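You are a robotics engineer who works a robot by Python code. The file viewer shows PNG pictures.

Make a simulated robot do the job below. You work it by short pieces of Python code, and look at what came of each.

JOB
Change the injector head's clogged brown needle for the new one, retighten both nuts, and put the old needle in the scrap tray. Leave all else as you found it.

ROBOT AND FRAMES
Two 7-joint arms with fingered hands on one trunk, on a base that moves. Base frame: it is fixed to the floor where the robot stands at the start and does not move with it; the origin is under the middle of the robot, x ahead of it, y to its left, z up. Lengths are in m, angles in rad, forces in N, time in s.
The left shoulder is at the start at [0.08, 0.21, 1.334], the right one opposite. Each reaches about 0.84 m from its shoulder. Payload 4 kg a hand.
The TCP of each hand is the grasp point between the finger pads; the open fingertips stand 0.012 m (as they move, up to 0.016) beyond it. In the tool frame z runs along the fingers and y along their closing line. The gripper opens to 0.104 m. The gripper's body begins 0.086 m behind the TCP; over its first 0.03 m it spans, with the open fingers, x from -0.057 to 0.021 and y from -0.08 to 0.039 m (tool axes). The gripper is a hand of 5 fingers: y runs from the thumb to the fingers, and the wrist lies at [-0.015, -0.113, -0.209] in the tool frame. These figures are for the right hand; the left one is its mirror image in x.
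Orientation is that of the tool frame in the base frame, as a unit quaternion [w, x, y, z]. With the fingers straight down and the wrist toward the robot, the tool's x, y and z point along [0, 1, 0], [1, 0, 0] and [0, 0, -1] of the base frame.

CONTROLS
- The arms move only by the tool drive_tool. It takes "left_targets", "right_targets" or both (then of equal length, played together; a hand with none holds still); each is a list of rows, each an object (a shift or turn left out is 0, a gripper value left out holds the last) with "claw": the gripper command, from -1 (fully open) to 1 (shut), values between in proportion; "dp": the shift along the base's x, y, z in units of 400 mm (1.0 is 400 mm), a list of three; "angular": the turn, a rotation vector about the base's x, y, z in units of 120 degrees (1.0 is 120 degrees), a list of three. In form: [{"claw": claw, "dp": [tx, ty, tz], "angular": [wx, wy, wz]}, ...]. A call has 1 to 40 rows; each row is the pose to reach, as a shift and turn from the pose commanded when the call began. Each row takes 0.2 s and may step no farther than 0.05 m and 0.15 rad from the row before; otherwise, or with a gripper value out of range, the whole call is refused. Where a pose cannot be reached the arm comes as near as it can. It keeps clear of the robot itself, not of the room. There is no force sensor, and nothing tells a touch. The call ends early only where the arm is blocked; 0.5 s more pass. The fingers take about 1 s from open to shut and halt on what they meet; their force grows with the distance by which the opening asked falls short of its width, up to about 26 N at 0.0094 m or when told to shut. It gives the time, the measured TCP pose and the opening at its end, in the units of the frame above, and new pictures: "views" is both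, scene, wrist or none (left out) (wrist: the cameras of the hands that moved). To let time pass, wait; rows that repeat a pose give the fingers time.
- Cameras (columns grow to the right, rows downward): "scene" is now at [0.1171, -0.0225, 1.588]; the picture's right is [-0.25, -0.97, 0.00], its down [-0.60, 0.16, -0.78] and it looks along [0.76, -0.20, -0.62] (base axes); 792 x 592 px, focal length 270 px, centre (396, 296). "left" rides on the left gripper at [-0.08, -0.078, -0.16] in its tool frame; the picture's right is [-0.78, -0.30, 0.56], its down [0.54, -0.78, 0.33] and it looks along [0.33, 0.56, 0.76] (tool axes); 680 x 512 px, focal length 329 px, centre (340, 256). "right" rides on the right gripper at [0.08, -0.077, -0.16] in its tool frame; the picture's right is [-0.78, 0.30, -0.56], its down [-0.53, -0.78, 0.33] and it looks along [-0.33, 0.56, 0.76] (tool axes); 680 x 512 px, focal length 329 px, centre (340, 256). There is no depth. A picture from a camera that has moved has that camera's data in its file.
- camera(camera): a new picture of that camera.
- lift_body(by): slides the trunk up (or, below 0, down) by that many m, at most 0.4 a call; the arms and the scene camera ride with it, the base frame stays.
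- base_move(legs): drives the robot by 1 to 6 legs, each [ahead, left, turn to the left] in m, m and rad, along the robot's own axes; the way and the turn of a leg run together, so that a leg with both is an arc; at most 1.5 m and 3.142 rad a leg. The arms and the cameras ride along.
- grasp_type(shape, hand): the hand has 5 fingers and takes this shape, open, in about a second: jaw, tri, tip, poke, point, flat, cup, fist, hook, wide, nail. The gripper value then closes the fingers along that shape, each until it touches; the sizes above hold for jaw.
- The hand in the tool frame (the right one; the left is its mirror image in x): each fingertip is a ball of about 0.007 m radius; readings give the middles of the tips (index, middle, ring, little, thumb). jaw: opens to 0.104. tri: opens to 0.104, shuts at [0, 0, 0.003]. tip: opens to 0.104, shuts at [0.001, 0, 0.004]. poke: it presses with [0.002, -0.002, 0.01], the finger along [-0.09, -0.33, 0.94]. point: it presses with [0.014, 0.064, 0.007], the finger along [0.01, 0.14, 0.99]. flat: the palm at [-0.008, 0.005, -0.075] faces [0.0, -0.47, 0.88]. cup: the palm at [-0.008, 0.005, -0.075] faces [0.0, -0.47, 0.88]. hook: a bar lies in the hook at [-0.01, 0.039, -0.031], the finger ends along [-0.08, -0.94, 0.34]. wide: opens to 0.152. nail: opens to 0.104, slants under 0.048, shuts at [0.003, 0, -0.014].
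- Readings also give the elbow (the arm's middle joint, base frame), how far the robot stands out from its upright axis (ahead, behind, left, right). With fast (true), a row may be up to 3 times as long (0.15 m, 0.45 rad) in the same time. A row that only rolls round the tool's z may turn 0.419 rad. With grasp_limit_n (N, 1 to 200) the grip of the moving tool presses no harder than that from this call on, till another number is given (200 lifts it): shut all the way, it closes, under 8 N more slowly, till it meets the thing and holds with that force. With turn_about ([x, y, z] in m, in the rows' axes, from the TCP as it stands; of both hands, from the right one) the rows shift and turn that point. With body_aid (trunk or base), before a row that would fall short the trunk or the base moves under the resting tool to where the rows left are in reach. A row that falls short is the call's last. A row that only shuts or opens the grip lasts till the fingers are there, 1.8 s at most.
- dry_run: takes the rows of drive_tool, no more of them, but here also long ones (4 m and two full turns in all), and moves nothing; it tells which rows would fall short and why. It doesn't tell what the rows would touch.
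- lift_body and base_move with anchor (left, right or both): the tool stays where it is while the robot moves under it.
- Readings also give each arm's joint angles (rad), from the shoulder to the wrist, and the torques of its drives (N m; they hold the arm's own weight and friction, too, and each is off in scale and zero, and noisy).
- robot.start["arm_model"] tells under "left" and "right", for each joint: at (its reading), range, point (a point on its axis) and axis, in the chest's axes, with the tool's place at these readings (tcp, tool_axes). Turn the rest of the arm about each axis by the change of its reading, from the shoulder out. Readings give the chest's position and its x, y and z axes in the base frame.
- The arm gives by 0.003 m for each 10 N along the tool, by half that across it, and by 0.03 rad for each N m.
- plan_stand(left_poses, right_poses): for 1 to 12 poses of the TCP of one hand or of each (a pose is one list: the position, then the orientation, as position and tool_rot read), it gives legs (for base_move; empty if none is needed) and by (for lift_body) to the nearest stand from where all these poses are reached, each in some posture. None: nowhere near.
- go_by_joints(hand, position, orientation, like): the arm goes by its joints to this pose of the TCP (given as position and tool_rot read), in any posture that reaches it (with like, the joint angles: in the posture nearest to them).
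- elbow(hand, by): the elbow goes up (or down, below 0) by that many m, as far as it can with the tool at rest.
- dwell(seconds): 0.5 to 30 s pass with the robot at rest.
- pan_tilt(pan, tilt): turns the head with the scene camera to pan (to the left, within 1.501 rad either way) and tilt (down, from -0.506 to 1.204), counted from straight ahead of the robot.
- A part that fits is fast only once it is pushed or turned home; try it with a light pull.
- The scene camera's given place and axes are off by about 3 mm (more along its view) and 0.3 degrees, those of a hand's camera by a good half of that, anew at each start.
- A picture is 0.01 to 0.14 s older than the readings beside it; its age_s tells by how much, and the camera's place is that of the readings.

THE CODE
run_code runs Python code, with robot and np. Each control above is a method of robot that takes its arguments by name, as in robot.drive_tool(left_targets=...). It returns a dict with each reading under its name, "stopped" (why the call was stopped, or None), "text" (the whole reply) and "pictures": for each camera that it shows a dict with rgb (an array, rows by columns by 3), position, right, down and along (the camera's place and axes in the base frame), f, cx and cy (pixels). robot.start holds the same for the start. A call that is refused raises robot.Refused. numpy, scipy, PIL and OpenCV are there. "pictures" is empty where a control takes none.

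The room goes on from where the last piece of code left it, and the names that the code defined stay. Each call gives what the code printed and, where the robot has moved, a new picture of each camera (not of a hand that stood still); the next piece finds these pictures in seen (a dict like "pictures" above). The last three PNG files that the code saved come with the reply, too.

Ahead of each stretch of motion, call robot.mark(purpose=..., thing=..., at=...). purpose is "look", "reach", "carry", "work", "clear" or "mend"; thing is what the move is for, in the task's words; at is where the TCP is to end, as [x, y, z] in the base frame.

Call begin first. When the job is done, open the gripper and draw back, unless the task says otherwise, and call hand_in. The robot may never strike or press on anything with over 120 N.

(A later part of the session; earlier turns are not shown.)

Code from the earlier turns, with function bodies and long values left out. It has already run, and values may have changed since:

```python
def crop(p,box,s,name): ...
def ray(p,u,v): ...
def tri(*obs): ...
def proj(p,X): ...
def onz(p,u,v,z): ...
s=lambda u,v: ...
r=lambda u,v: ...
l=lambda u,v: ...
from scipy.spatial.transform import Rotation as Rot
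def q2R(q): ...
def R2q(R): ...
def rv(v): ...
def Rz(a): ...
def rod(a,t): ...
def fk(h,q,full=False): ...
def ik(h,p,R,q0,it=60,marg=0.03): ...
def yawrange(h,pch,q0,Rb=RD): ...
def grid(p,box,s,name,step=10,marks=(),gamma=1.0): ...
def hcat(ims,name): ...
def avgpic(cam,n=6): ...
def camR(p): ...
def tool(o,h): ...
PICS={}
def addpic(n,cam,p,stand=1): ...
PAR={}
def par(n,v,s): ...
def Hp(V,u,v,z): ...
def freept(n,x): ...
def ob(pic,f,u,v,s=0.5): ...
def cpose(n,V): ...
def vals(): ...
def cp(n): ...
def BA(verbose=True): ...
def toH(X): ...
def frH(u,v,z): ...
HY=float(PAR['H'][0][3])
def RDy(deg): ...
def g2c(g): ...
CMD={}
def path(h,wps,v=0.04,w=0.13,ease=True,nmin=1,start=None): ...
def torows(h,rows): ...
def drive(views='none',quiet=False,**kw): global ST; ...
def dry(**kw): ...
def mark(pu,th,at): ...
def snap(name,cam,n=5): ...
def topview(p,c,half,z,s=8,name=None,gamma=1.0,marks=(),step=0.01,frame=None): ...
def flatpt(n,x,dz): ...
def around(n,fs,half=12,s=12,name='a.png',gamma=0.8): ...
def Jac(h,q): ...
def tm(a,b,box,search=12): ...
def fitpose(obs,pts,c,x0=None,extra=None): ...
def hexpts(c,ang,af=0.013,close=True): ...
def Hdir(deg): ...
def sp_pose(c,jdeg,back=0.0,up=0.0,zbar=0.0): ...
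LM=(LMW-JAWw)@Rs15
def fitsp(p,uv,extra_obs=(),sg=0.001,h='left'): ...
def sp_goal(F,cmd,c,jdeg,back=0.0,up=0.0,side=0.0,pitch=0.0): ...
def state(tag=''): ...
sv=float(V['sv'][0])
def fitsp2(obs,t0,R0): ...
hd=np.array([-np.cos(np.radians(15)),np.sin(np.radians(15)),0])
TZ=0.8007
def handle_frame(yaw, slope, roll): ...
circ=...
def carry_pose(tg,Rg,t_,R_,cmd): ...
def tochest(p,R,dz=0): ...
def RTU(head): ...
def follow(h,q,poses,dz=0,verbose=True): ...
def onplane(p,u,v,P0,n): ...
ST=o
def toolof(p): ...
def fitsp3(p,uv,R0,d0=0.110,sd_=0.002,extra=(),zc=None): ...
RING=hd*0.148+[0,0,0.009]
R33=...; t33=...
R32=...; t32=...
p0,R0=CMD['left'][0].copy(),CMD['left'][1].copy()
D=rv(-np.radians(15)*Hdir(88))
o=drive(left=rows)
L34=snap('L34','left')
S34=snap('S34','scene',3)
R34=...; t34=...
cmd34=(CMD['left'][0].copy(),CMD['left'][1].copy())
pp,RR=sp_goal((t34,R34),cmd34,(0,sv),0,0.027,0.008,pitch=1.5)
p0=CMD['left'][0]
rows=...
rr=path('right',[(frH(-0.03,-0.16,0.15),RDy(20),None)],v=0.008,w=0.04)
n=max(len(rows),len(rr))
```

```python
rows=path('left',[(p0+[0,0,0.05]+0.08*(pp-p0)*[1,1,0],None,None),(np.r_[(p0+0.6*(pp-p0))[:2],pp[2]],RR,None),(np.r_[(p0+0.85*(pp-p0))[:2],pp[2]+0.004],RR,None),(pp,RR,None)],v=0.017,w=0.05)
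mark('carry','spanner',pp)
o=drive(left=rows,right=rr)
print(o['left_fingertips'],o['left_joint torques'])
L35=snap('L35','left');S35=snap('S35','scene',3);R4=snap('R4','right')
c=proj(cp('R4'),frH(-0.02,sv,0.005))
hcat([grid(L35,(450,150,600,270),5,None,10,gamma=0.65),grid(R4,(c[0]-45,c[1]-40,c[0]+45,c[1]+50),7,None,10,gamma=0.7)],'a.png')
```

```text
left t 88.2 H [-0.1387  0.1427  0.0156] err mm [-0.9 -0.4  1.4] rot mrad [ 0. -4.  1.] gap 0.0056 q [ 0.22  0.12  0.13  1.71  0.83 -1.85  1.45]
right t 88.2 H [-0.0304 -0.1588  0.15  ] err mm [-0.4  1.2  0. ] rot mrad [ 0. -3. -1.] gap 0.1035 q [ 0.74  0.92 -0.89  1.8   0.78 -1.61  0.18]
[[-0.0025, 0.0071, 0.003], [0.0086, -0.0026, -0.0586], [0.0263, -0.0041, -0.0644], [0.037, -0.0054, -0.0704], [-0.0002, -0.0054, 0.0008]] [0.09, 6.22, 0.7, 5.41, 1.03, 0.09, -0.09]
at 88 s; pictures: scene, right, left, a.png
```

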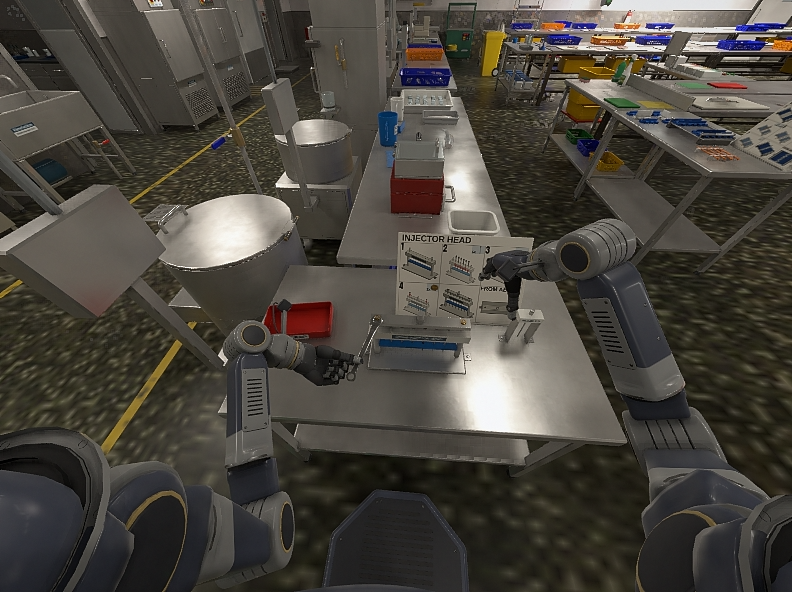

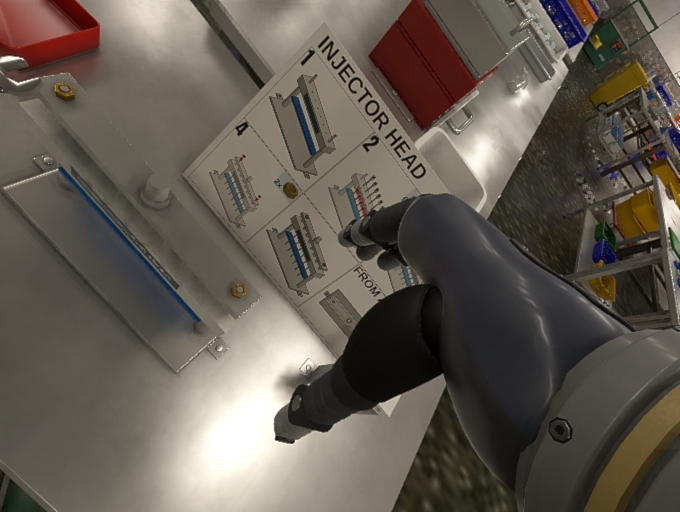

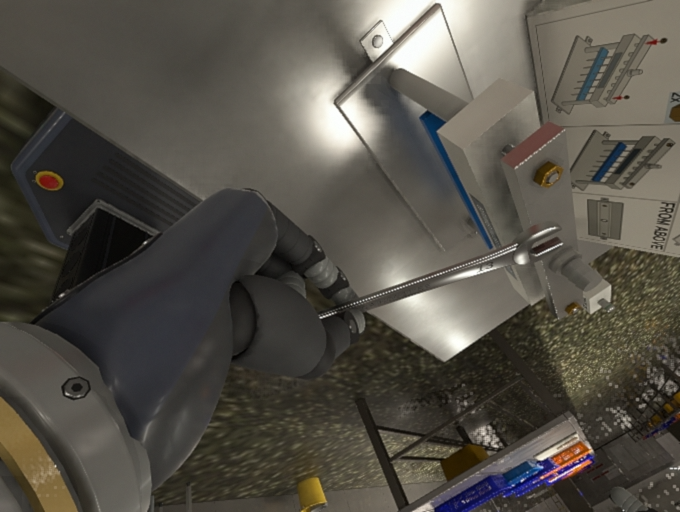

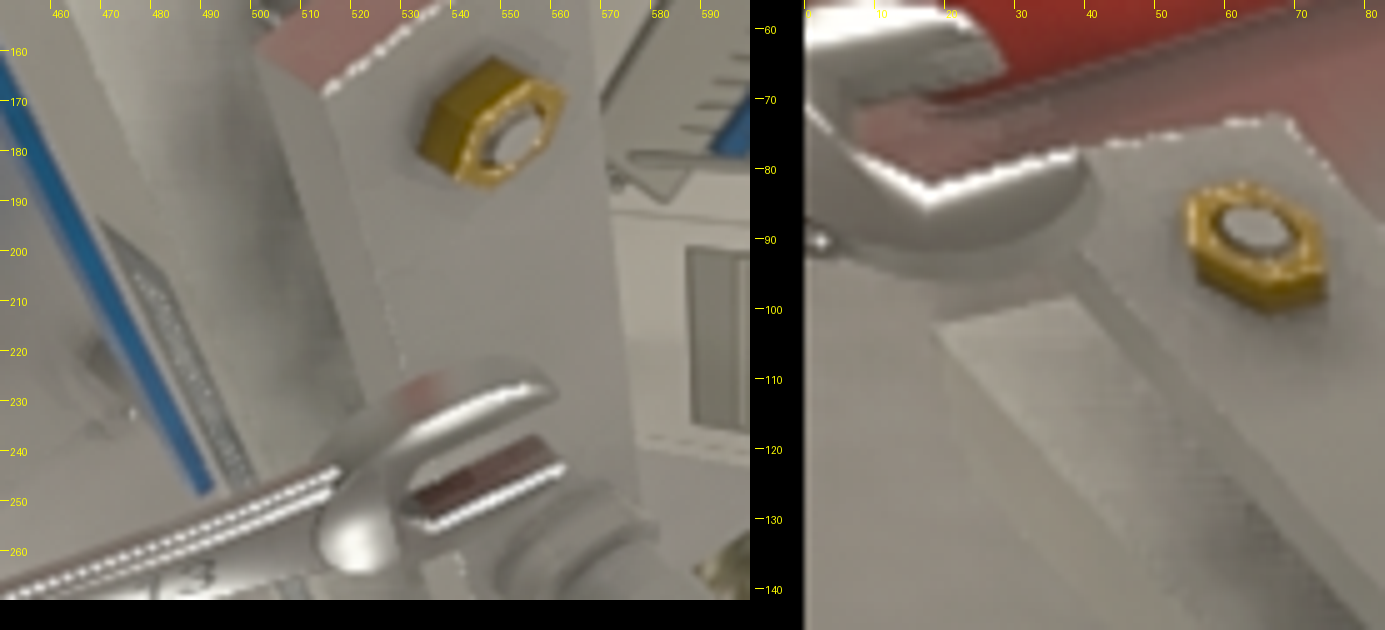

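```python
ims=[]
for k in range(5):
    ST=robot.dwell(seconds=0.5+0.1*(k%3))
    p=snap('tmp','left',1);PICS.pop('tmp');print(ST['time'],ST['left_finger_gap'],ST['left_fingertips'][0],ST['left_fingertips'][4])
    ims.append(grid(p,(470,150,590,300),2.3,None,20,gamma=0.7))
hcat(ims,'a.png')
```

```text
88.7 0.0056 [-0.0025, 0.0071, 0.003] [-0.0002, -0.0054, 0.0008]
89.3 0.0056 [-0.0025, 0.0071, 0.003] [-0.0002, -0.0054, 0.0008]
90.0 0.0056 [-0.0025, 0.0071, 0.003] [-0.0002, -0.0054, 0.0008]
90.5 0.0056 [-0.0025, 0.0071, 0.003] [-0.0002, -0.0054, 0.0008]
91.1 0.0056 [-0.0025, 0.0071, 0.003] [-0.0002, -0.0054, 0.0008]
at 91 s; pictures: scene, a.png
```

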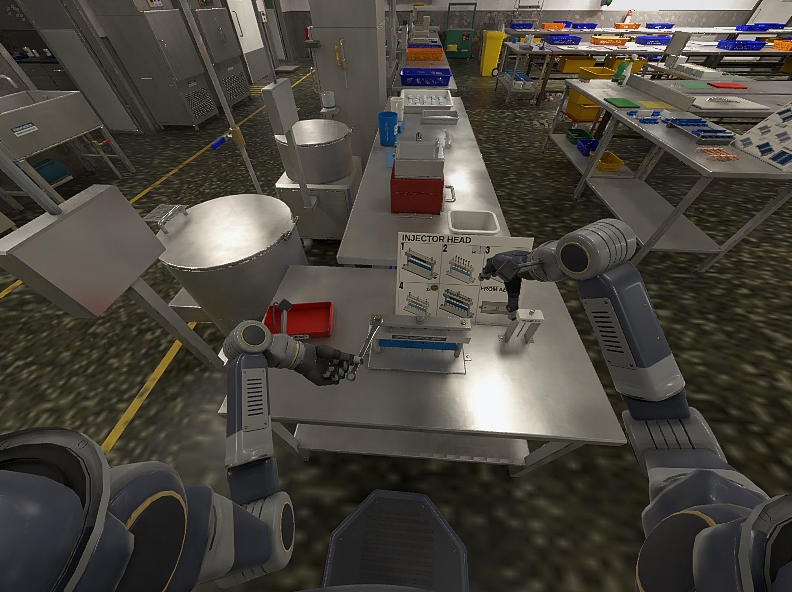

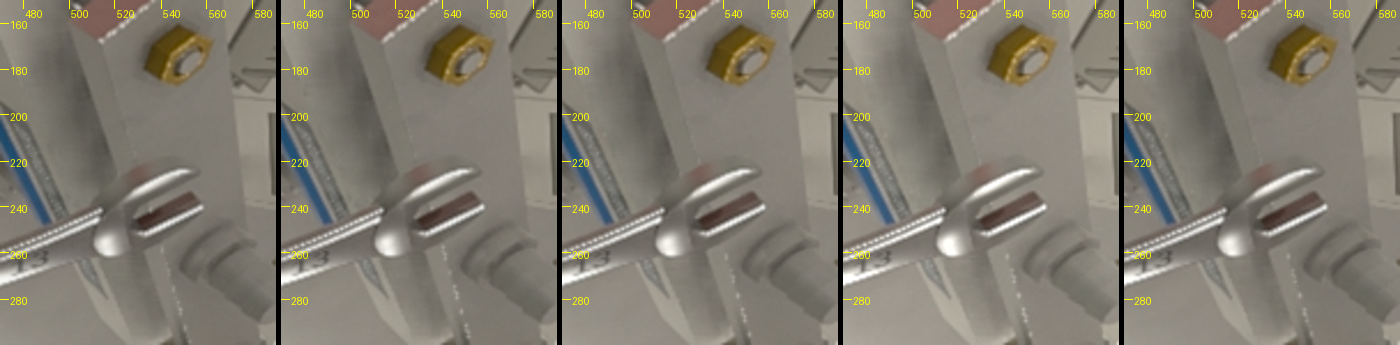

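```python
L36=snap('L36','left');R5=snap('R5','right');S36=snap('S36','scene',3)
for n in('L35','R4','S35'):PICS.pop(n);PAR.pop('n_'+n,None)
around('L36',['nutL','barTFL','barBFL','barTBL','plTFL','plTBL','tabL','nutR'],8,10,'a.png')
around('R5',['nutL','nutR','knob','barTBL','barTBR','plTFL','plTFR','tabR'],8,10,'b.png')
hcat([grid(L36,(470,205,575,280),7,None,10,gamma=0.65),grid(R5,(0,40,80,115),7,None,10,gamma=0.7)],'c.png')
```

```text
nutL [551.6 177.1]
barTFL [512.9 168. ]
barBFL [500.3 159.8]
barTBL [563.  128.6]
plTFL [335.8 101.7]
plTBL [437.8   4.4]
tabL [376.5  39.8]
nutR [575.1 310.7]
nutL [64.1 88.4]
nutR [240.6 288.7]
knob [160.5 180.4]
barTBL [67.1 72. ]
barTBR [262.5 295.8]
plTFL [  2.3 188.3]
plTFR [177.6 371.9]
tabR [219.9 347.9]
at 91 s; pictures: a.png, b.png, c.png
```

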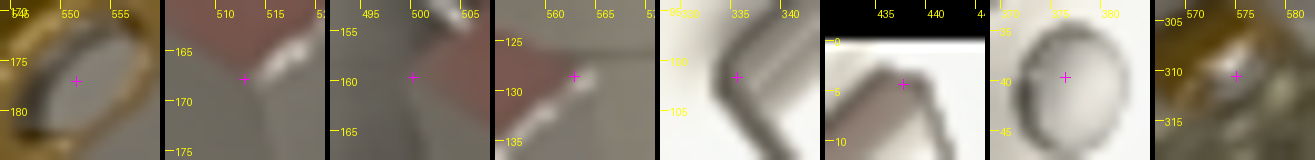

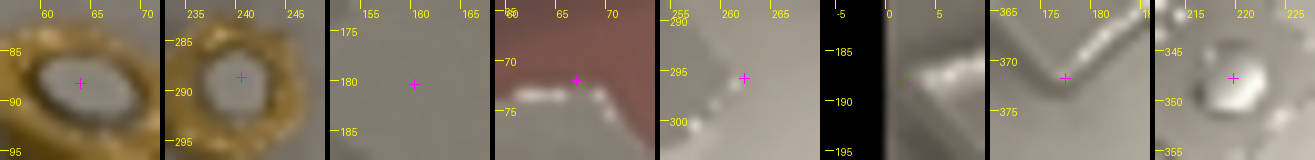

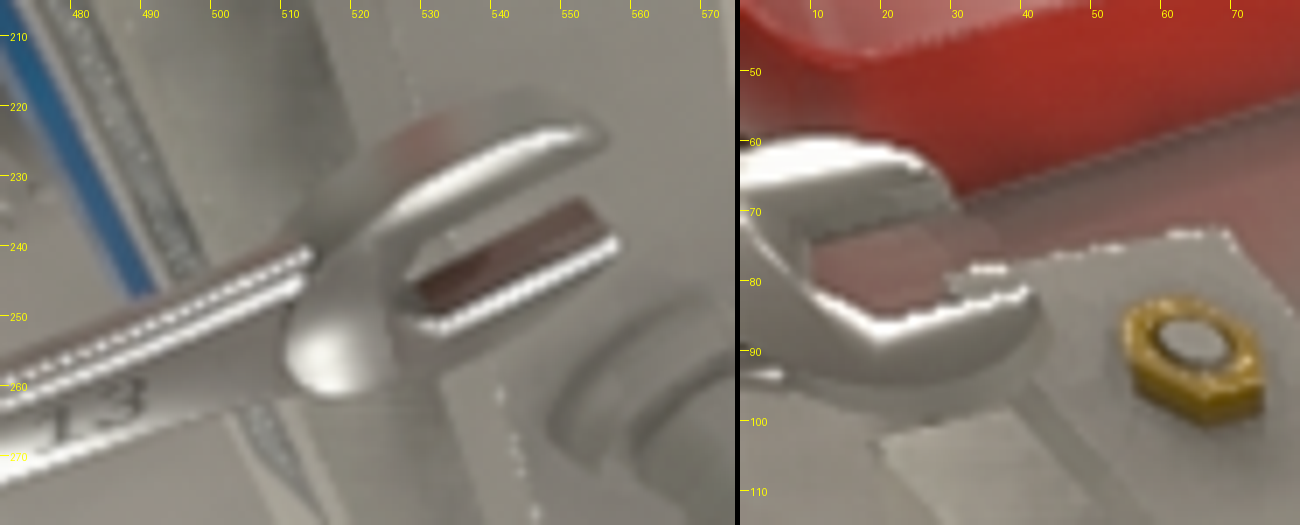

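```python
for a in [('L36','nutL',552.7,177.8),('L36','barTFL',513.8,168.6),('L36','barBFL',500.3,160),('L36','barTBL',564.3,128.6),('L36','plTFL',336,103),('L36','plTBL',438.6,4.6),('L36','tabL',377.4,41),('L36','nutR',574.7,310.5),
 ('R5','nutL',64.9,88.7),('R5','nutR',240.1,289.4),('R5','barTBL',69,73),('R5','barTBR',262.3,295.8),('R5','plTFL',3.3,188),('R5','plTFR',177.3,372.3),('R5','tabR',219.5,348.2)]: ob(*a)
V,sd=BA(False);sv=float(V['sv'][0])
for k in('H','c_left','c_right','sv','sz','tabz'):print(k,V[k],sd[k])
pl,pr=cp('L36'),cp('R5')
t36,R36=fitsp3(pl,{0:(555.5,224.5),1:(558,239.7),2:(479,268.5),3:(527,241),4:(532,252),5:(513,245.5)},handle_frame(-15,-8,0),d0=0.107,extra=[(pr,LM[0],(26.5,63.5)),(pr,LM[1],(41,81.5)),(pr,LM[4],(19.8,87.3))])
cmd36=(CMD['left'][0].copy(),CMD['left'][1].copy())
pp,RR=sp_goal((t36,R36),cmd36,(0,sv),0,0.022,0.001,pitch=1.0)
print(toH(pp),Rot.from_matrix(RR@cmd36[1].T).as_rotvec()*57.3)
rows=path('left',[(pp,RR,None)],v=0.004,w=0.04);print(len(rows));follow('left',np.array(ST['left_joint angles']),[rows[-1][:2]]);dry(left=rows)
```

```text
rms 0.5837587687591403 [('L0', 'barBFL', [0.1, 1.2]), ('R0', 'barTFR', [-1.3, -0.4])]
H [0.9455 0.0158 0.9813 0.2987] [0.0013 0.0007 0.001  0.0019]
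c_left [-0.0005  0.0016  0.0009 -0.0021  0.0025  0.0006] [0.001  0.0009 0.001  0.0012 0.0014 0.0015]
c_right [ 0.0016 -0.0005 -0.0009 -0.0018  0.0013 -0.0029] [0.0012 0.001  0.0015 0.0018 0.0016 0.0018]
sv [0.1147] [0.0003]
sz [0.0072] [0.0003]
tabz [0.8032] [0.0024]
jaw at [-30.9 112.3  27.7] handle yaw,slope,roll [-15.9  -8.3   3.8] shift [3.3 0.  0.5] res [-0.   0.5 -0.3 -1.7 -4.7  1.3  3.2  0.   1.1  0.4 -1.2  0.2  0.8  1.2  0.6 -0.6  0.4 -1.2]
  in tool [-106.    -1.4   35.3] normal [ 0.008 -0.994 -0.107]
[-0.1304  0.1442  0.0055] [-4.3494  9.1774  0.6171]
6
[-0.13   0.144  0.006] [ 0.21  0.21  0.12  1.58  0.82 -1.94  1.57] 0.0 elbow [ 0.12  0.22 -0.3 ]
every row is in reach
left fingertips at the last pose, as now bent (base frame): [[0.78, 0.114, 0.98], [0.75, 0.168, 0.996], [0.731, 0.167, 0.999], [0.719, 0.168, 1.001], [0.778, 0.114, 0.992]]
at 91 s; pictures: scene
```

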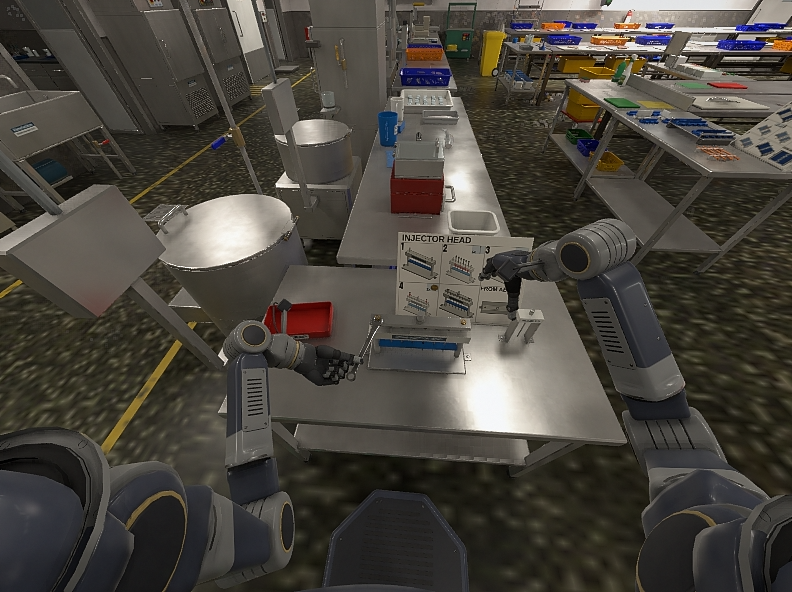

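```python
pp,RR=sp_goal((t36,R36),cmd36,(0,sv),0,0.0195,0.0005,pitch=0.7)
mark('work','left nut',pp)
o=drive(left=path('left',[(pp,RR,None)],v=0.003,w=0.035))
print(o['left_fingertips'],o['left_joint torques'])
L37=snap('L37','left');R6=snap('R6','right');R6['position']=R5['position'];R6['right'],R6['down'],R6['along']=R5['right'],R5['down'],R5['along'];PAR['n_R6']=PAR['n_R5']
def pR(p):  # a picture of the resting right camera with the pose fitted for R5
    q=cp('R5');q['rgb']=p['rgb'];return q
PICS.pop('R6');PAR.pop('n_R6')
hcat([grid(L37,(470,195,590,280),6,None,10,gamma=0.65),topview(pR(R6),(-0.012,sv),(0.028,0.022),0.006,11,None,0.7,marks=[hexpts((0,sv),0),[[0,sv],[-0.04,sv]]],step=0.005)],'a.png')
```

```text
left t 92.7 H [-0.1272  0.1437  0.0058] err mm [ 0.7 -0.5  1.3] rot mrad [-0. -3. -4.] gap 0.0056 q [ 0.21  0.21  0.13  1.58  0.82 -1.93  1.56]
[[-0.0025, 0.0071, 0.003], [0.0086, -0.0026, -0.0586], [0.0263, -0.0041, -0.0644], [0.037, -0.0054, -0.0704], [-0.0015, -0.0046, 0.0009]] [-0.21, 6.51, 0.4, 4.89, 0.89, 0.01, -0.1]
at 93 s; pictures: scene, left, a.png
```

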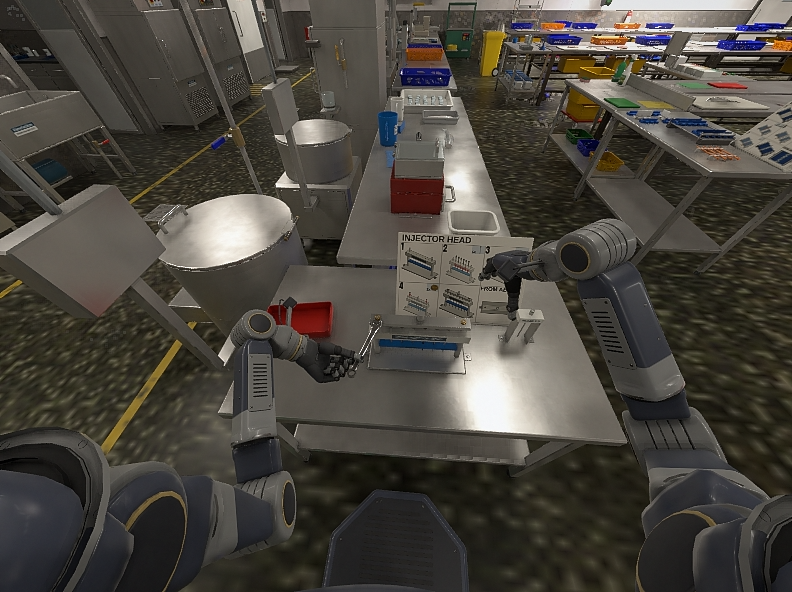

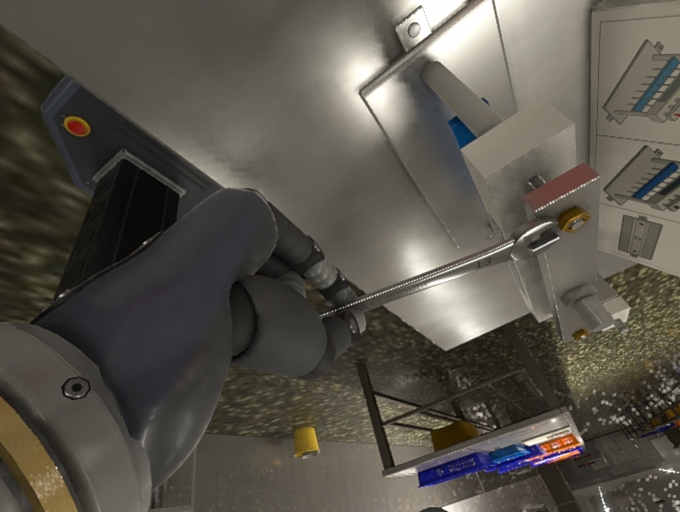

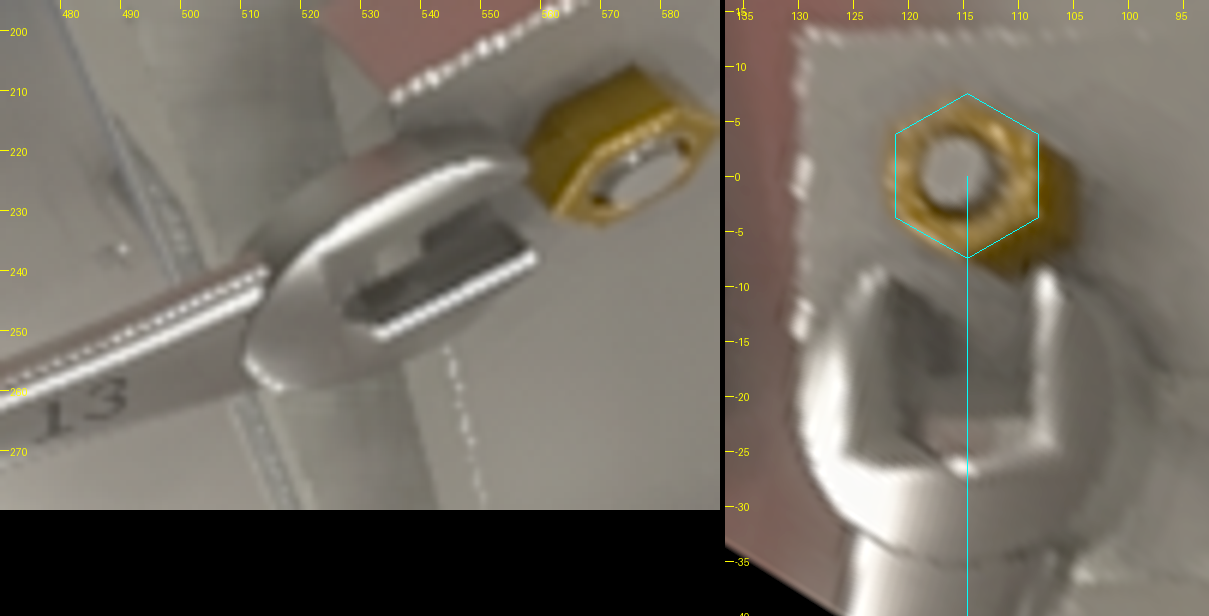

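```python
ob('L37','nutL',577.3,223.7);ob('L37','barTFL',535.5,211);ob('L37','plTFL',362,93);ob('L37','tabL',415,31)
V,sd=BA(False)
pr=pR(R6)
def rp(u,v,z): return proj(pr,frH(u,v,z))
t37,R37=fitsp3(cp('L37'),{0:(556.5,223),1:(559,237.7),4:(533,250.7),5:(513.5,243.5)},handle_frame(-15,0,0),d0=0.107,extra=[(pr,LM[0],rp(-0.009,0.1227,0.006)),(pr,LM[1],rp(-0.009,0.1078,0.006)),(pr,LM[4],rp(-0.0245,0.1077,0.006))])
cmd37=(CMD['left'][0].copy(),CMD['left'][1].copy())
```

```text
rms 0.5960409621068087 [('L0', 'barBFL', [0.0, 1.2]), ('R0', 'barTFR', [-1.3, -0.4])]
jaw at [-19.3 115.3   0.9] handle yaw,slope,roll [-15.9   0.7   0.5] shift [ 4.5  0.7 -0.4] res [ 0.1  0.6 -0.6 -1.   0.7  0.2 -0.6  0.5 -0.1  0.6 -0.4  0.3  0.7 -1.2]
  in tool [-106.9   -0.6   36. ] normal [ 0.011 -0.995 -0.099]
at 93 s; pictures: none, as the robot has not moved
```

```python
rows=[(*sp_goal((t37,R37),cmd37,(0,sv),-0.3,b,0.0,pitch=0.7),1.0) for b in(0.016,0.012,0.008,0.004,0.001,-0.0005)]
mark('work','left nut',rows[-1][0])
o=drive(left=rows)
def wrench(h,o,ref):
    J=Jac(h,np.array(o[h+'_joint angles']));dt=np.array(o[h+'_joint torques'])-ref
    return dt
print(o['left_fingertips'],o['left_joint torques'])
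def look2(c,name='a.png',hexang=0):
    global Lc,Rc
    Lc=snap('tmpL','left',3);Rc=snap('tmpR','right',4);PICS.pop('tmpL');PICS.pop('tmpR')
    hcat([grid(Lc,(310,180,600,350),2.5,None,20,gamma=0.65),topview(pR(Rc),(-0.008,c),(0.026,0.022),0.006,11,None,0.7,marks=[hexpts((0,c),hexang)],step=0.005)],name)
look2(sv)
```

```text
left t 94.0 H [-0.11    0.1435  0.0052] err mm [-1.6  1.1  1.5] rot mrad [-1. -3.  3.] gap 0.0056 q [ 0.2   0.26  0.12  1.52  0.82 -1.91  1.57]
[[-0.0025, 0.0071, 0.003], [0.0086, -0.0026, -0.0586], [0.0263, -0.0041, -0.0644], [0.037, -0.0054, -0.0704], [0.0004, -0.0058, 0.001]] [-0.23, 8.02, 0.78, 5.24, 1.08, 0.5, -0.03]
at 94 s; pictures: scene, left, a.png
```

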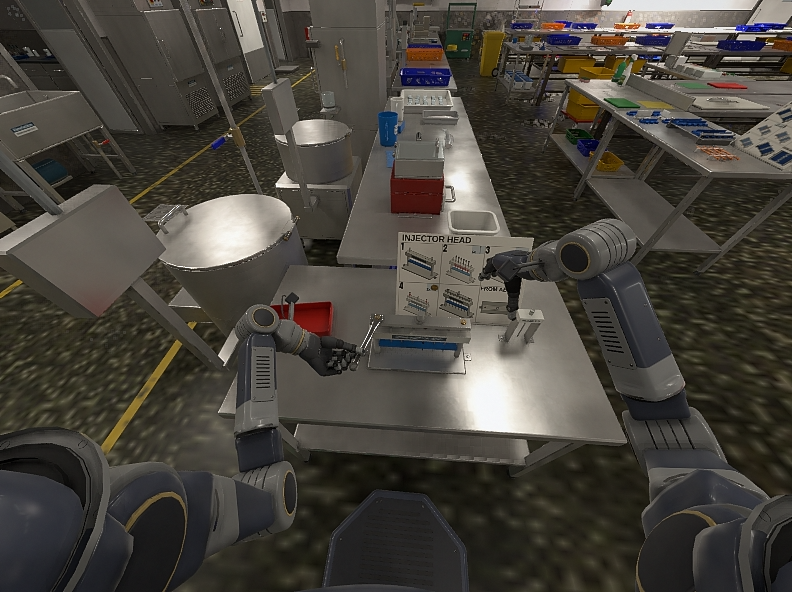

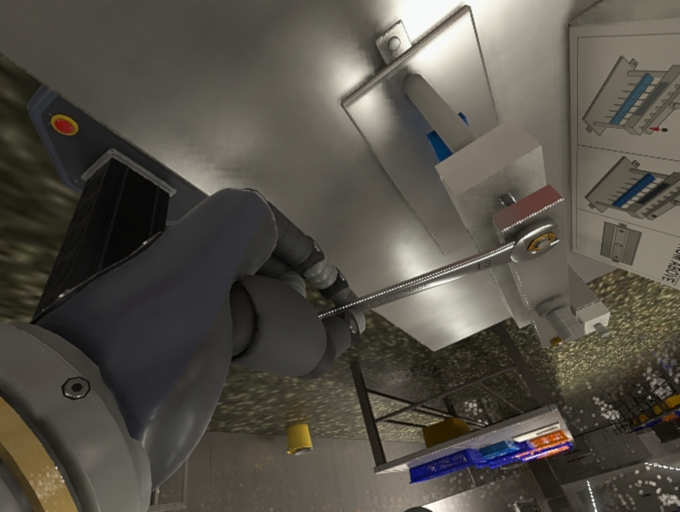

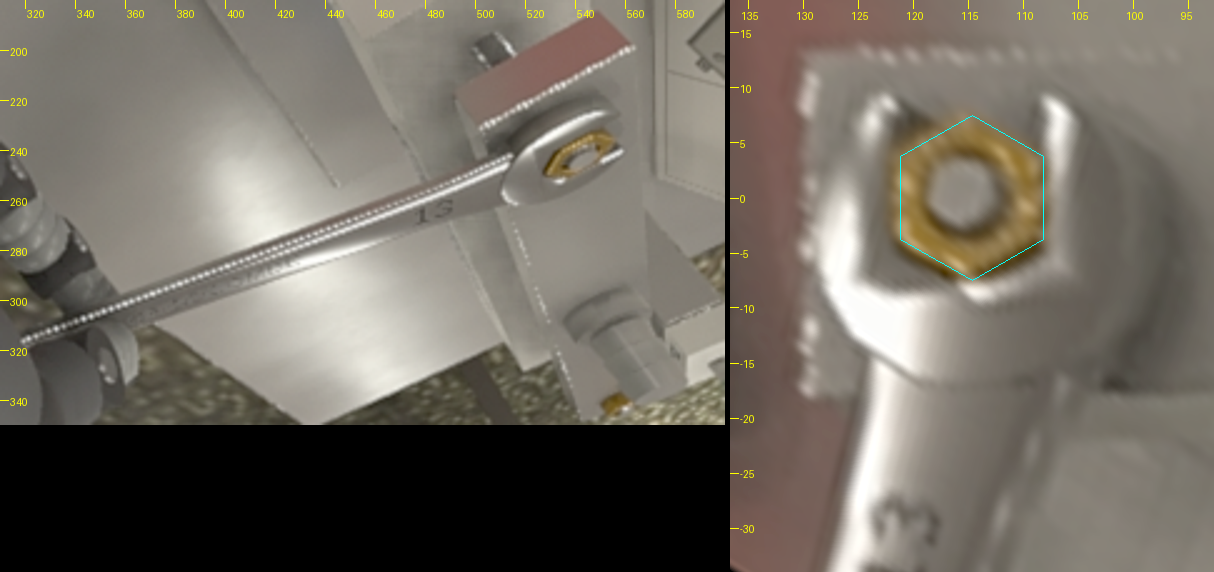

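```python
def turnrows(c,degs,h='left',dz=0.0):
    p0,R0,cl=CMD[h];C=frH(0,c,0)
    return [(C+Rz(np.radians(d))@(p0-C)+[0,0,dz],Rz(np.radians(d))@R0,cl) for d in degs]
def force(o,ref,h='left'):
    J=Jac(h,np.array(o[h+'_joint angles']))[:3];dt=np.array(o[h+'_joint torques'])-ref
    w=1/np.array([.25,.4,.25,.35,.1,.1,.04]);F=np.linalg.lstsq((J*w).T,dt*w,rcond=None)[0]
    return (Rz(-HY)@F).round(1)
ref=np.array([-0.21,7.0,0.45,5.0,0.92,0.05,-0.08])
print('now',force(ST,ref))
rows=turnrows(sv,[2,4.5,7,9])
mark('work','left nut',rows[-1][0])
o=drive(left=rows)
print(o['left_fingertips'][0],o['left_fingertips'][4],o['left_joint torques'],force(o,ref))
look2(sv)
```

```text
now [ 2.  -0.2  0.8]
left t 95.2 H [-0.1133  0.1259  0.0057] err mm [-1.9  0.8  2. ] rot mrad [5. 4. 5.] gap 0.0056 q [ 0.15  0.14  0.12  1.66  0.83 -1.76  1.73]
[-0.0025, 0.0071, 0.003] [0.0004, -0.0058, 0.001] [-0.76, 6.99, 0.52, 5.19, 1.02, 0.43, 0.01] [ 2.  -1.5 -0.6]
at 95 s; pictures: scene, left, a.png
```

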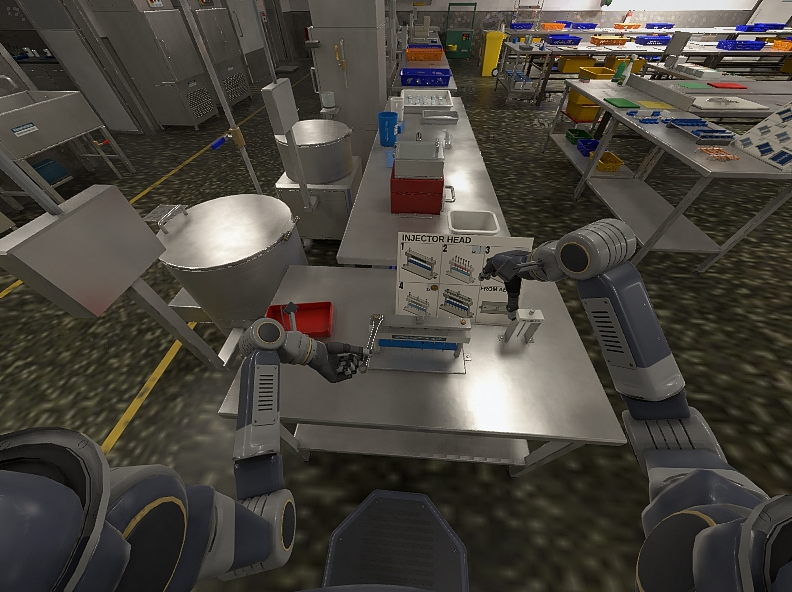

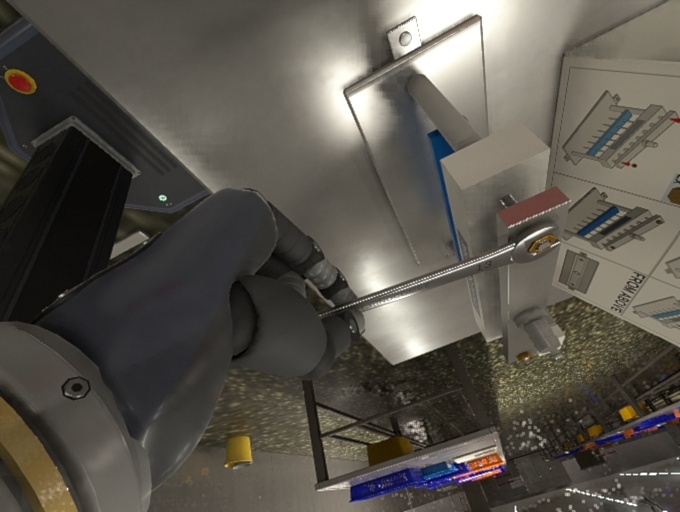

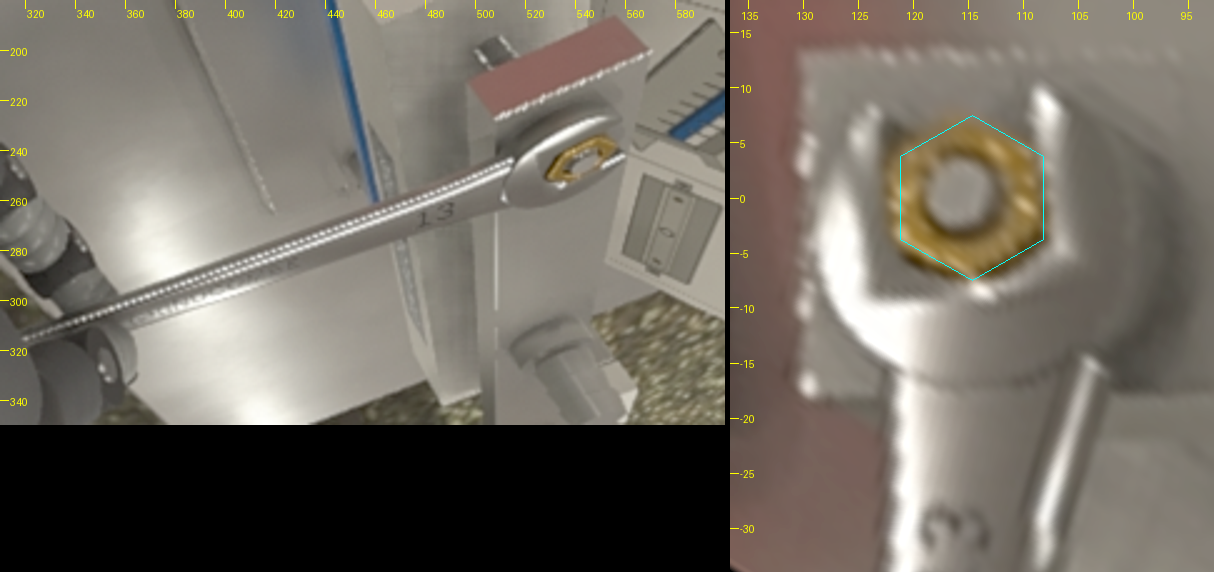

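```python
o=drive(left=turnrows(sv,[2,4.5,7]))
print(o['left_fingertips'][0],o['left_fingertips'][4],o['left_joint torques'],force(o,ref))
look2(sv)
```

```text
left t 96.1 H [-0.1142  0.1126  0.0058] err mm [-2.4  1.1  2.1] rot mrad [ 3.  2. -4.] gap 0.0056 q [ 0.11  0.05  0.1   1.75  0.82 -1.64  1.85]
[-0.0025, 0.0071, 0.003] [0.0004, -0.0058, 0.001] [-0.15, 6.11, 0.65, 5.6, 1.01, 0.33, 0.03] [ 1.  -0.   0.1]
at 96 s; pictures: scene, left, a.png
```

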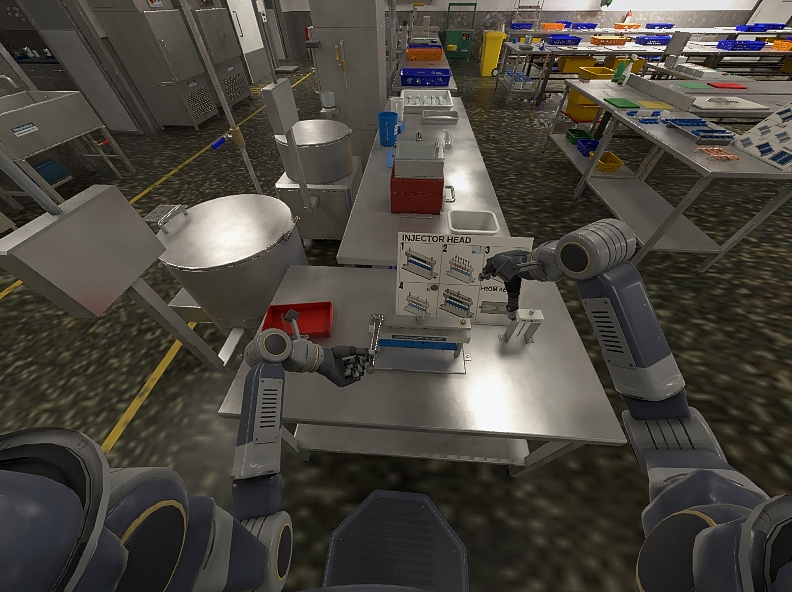

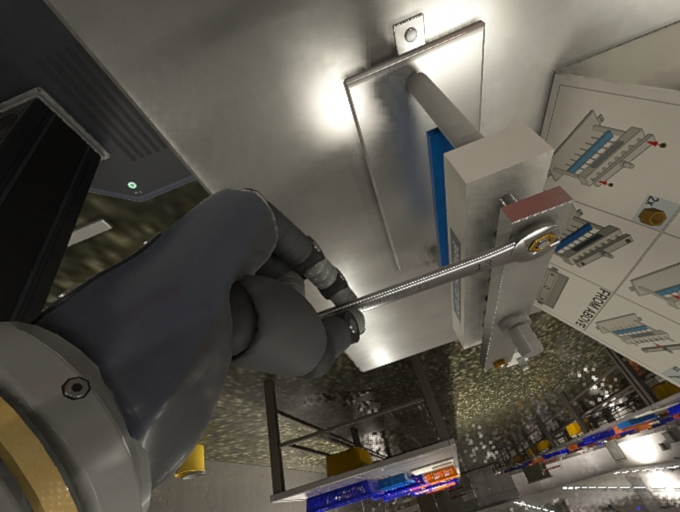

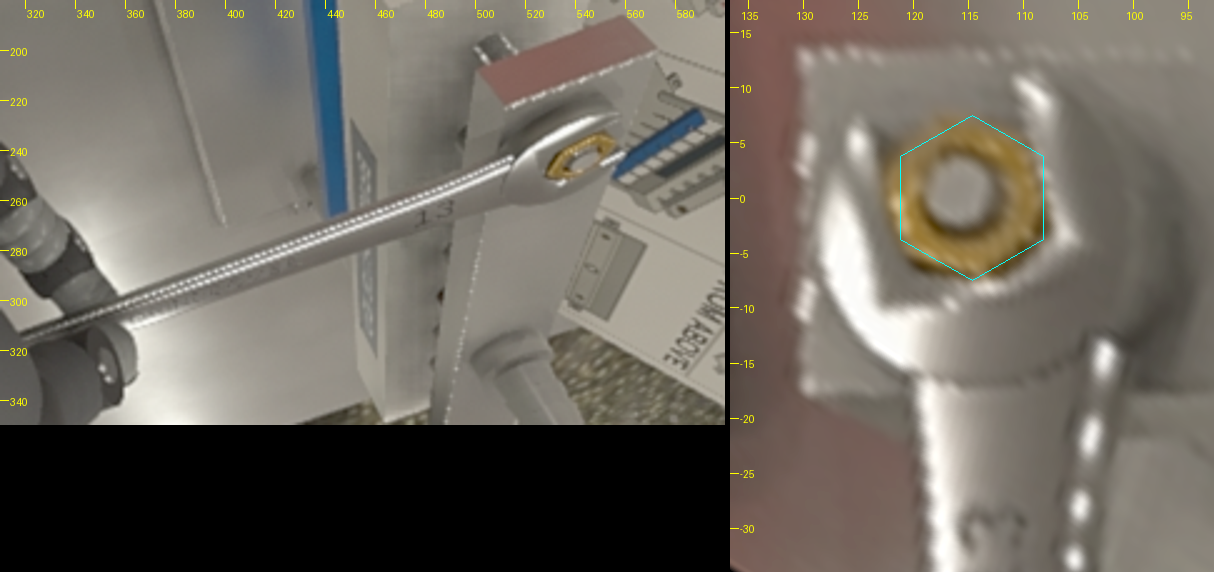

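```python
o=drive(left=turnrows(sv,[3,7,11,14]))
print(o['left_fingertips'][0],o['left_fingertips'][4],o['left_joint torques'],force(o,ref))
look2(sv,hexang=30)
```

```text
left t 97.4 H [-0.1093  0.0835  0.005 ] err mm [-1.6 -1.1  1.3] rot mrad [ 5.  3. -0.] gap 0.0054 q [ 0.02 -0.1   0.    1.88  0.7  -1.33  2.14]
[-0.0025, 0.0071, 0.003] [0.0001, -0.0058, 0.0012] [0.51, 4.88, 1.32, 6.16, 0.49, 1.24, 0.08] [ 4.   1.1 -0.6]
at 97 s; pictures: scene, left, a.png
```

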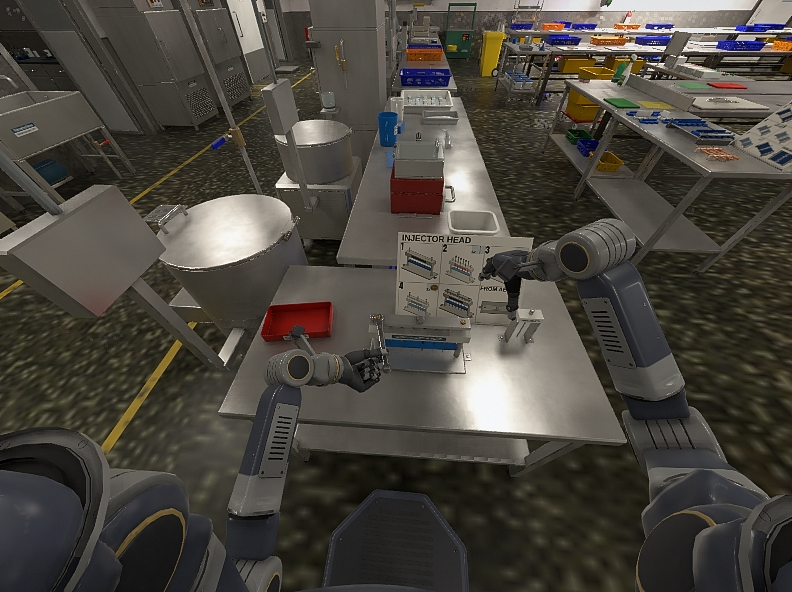

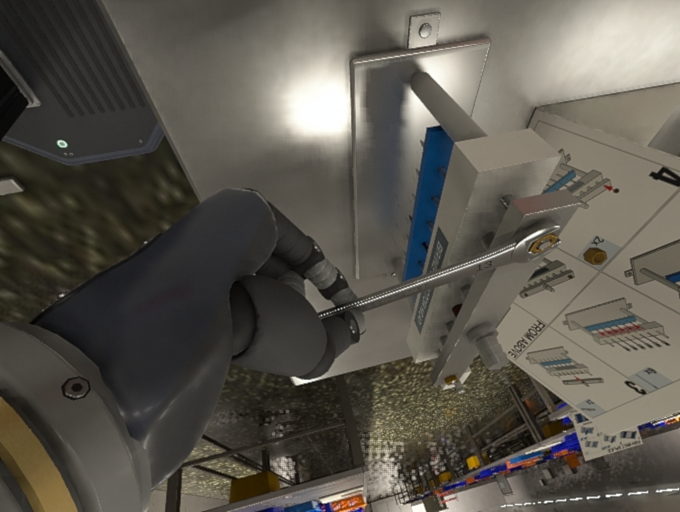

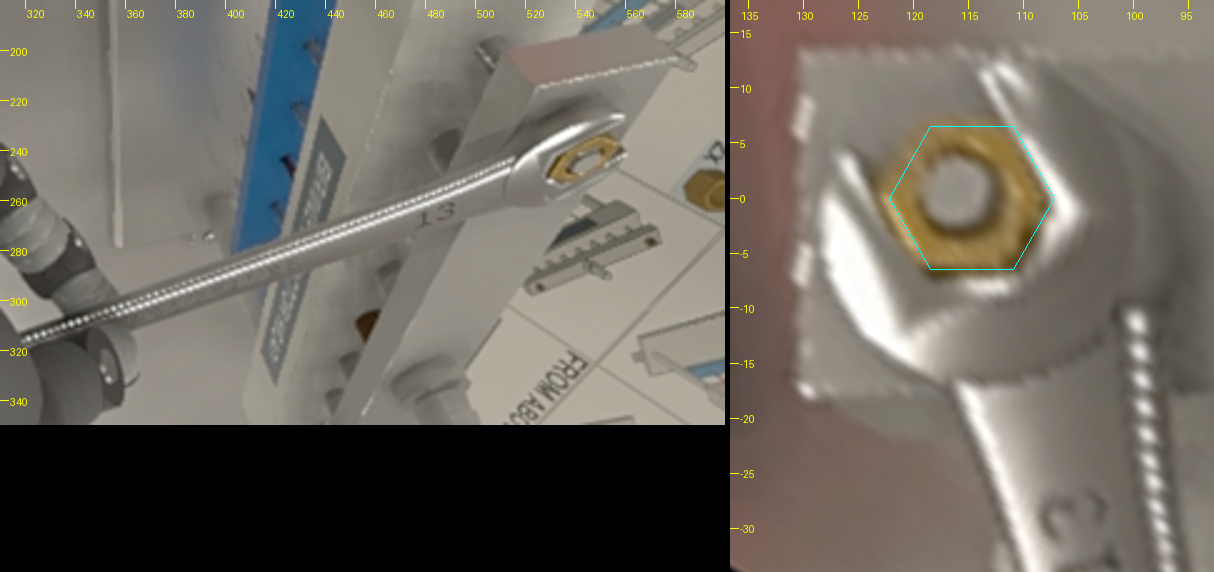

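```python
p0,R0,_=CMD['left']
w1=p0-0.026*Hdir(29)
G=lambda c,j,b,up,pitch=0.7:sp_goal((t37,R37),cmd37,(0,c),j,b,up,pitch=pitch)
a2=G(0.06,18,0.042,0.006);a3=G(-sv+0.01,0,0.036,0.006);a4=G(-sv,0,0.027,0.005);a5=G(-sv,0,0.021,0.002)
rows=path('left',[(w1,None,None)],v=0.007,ease=False)
rows+=path('left',[(*a2,None),(*a3,None)],v=0.024,w=0.06,start=rows[-1])
rows+=path('left',[(*a4,None),(*a5,None)],v=0.007,start=rows[-1],ease=False)
dry(left=rows)
mark('carry','spanner',a5[0])
o=drive(left=rows)
print(o['left_fingertips'][0],o['left_fingertips'][4],o['left_joint torques'])
look2(-sv)
```

```text
every row is in reach
left fingertips at the last pose, as now bent (base frame): [[0.848, -0.108, 0.98], [0.817, -0.054, 0.995], [0.799, -0.055, 0.998], [0.786, -0.054, 1.0], [0.847, -0.108, 0.994]]
left t 101.1 H [-0.1342 -0.0885  0.0075] err mm [-4.3 -0.9  1.8] rot mrad [ 3.  4. -4.] gap 0.0054 q [-0.22  0.23 -0.21  1.56  0.78 -1.38  2.1 ]
[-0.0018, 0.0056, 0.0032] [-0.0008, -0.0061, 0.0012] [0.37, 9.3, 2.09, 6.01, 0.4, 1.42, 0.1]
at 101 s; pictures: scene, left, a.png
```

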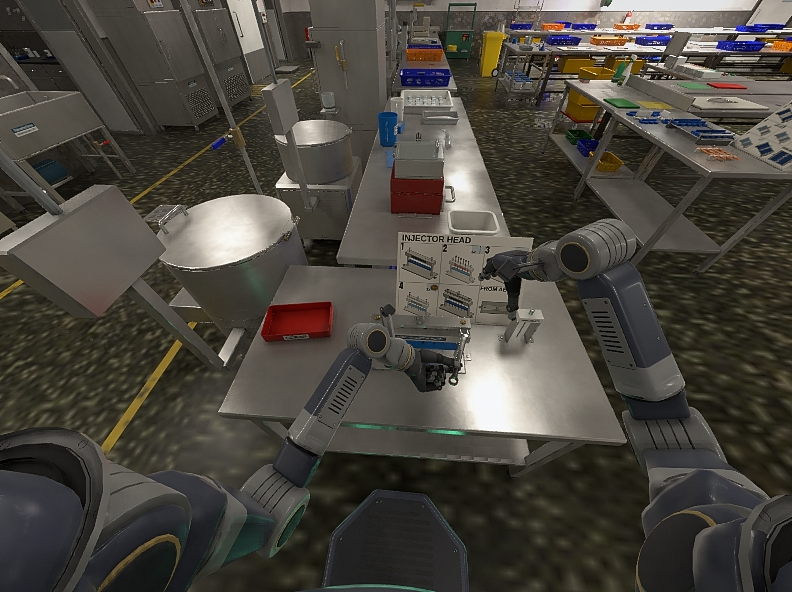

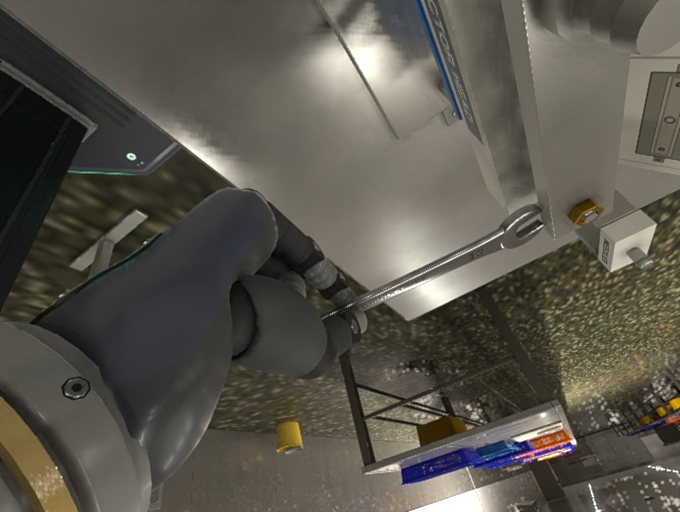

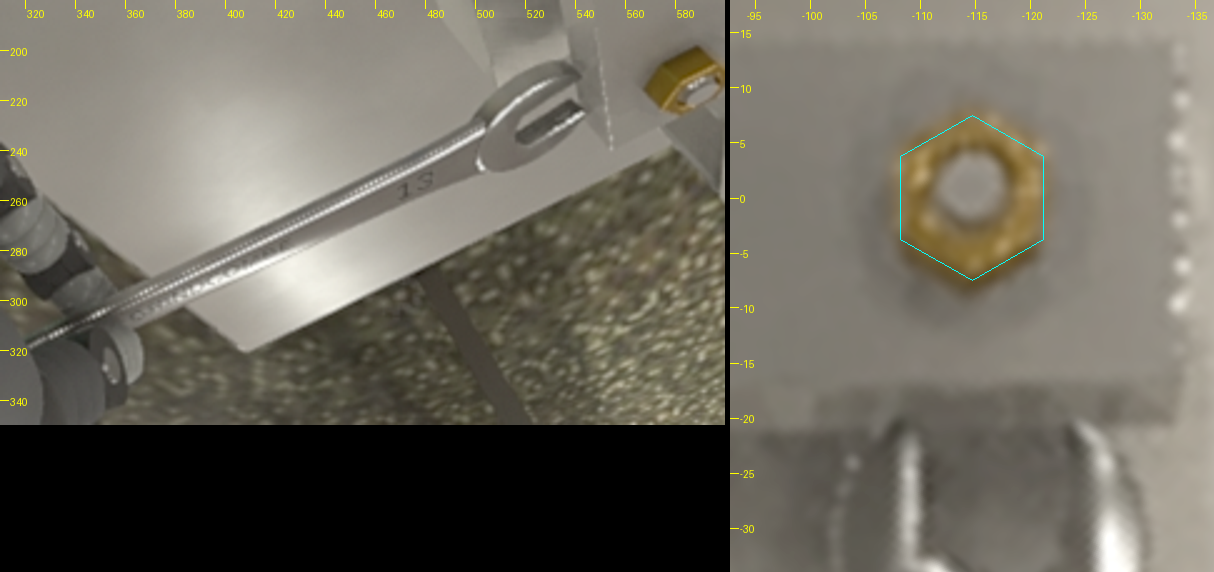

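```python
b1=G(-sv,0,0.029,0.004);b2=G(-sv,0,0.029,0.019);b3=G(-sv,0,0.0185,0.019);b4=G(-sv,0,0.0185,0.0,pitch=1.2)
rows=path('left',[(*b1,None)],v=0.005,ease=False)
rows+=path('left',[(*b2,None),(*b3,None),(*b4,None)],v=0.0065,start=rows[-1],ease=False)
mark('mend','spanner',b4[0])
o=drive(left=rows)
print(o['left_fingertips'][0],o['left_fingertips'][4],o['left_joint torques'])
look2(-sv)
```

```text
left t 103.3 H [-0.1283 -0.0874  0.0051] err mm [-0.8  0.2  0.4] rot mrad [2. 3. 2.] gap 0.0054 q [-0.22  0.24 -0.2   1.54  0.78 -1.38  2.1 ]
[-0.0018, 0.0056, 0.0032] [-0.0004, -0.0066, 0.001] [-0.07, 6.92, 0.81, 6.05, 0.81, 0.42, 0.0]
at 103 s; pictures: scene, left, a.png
```

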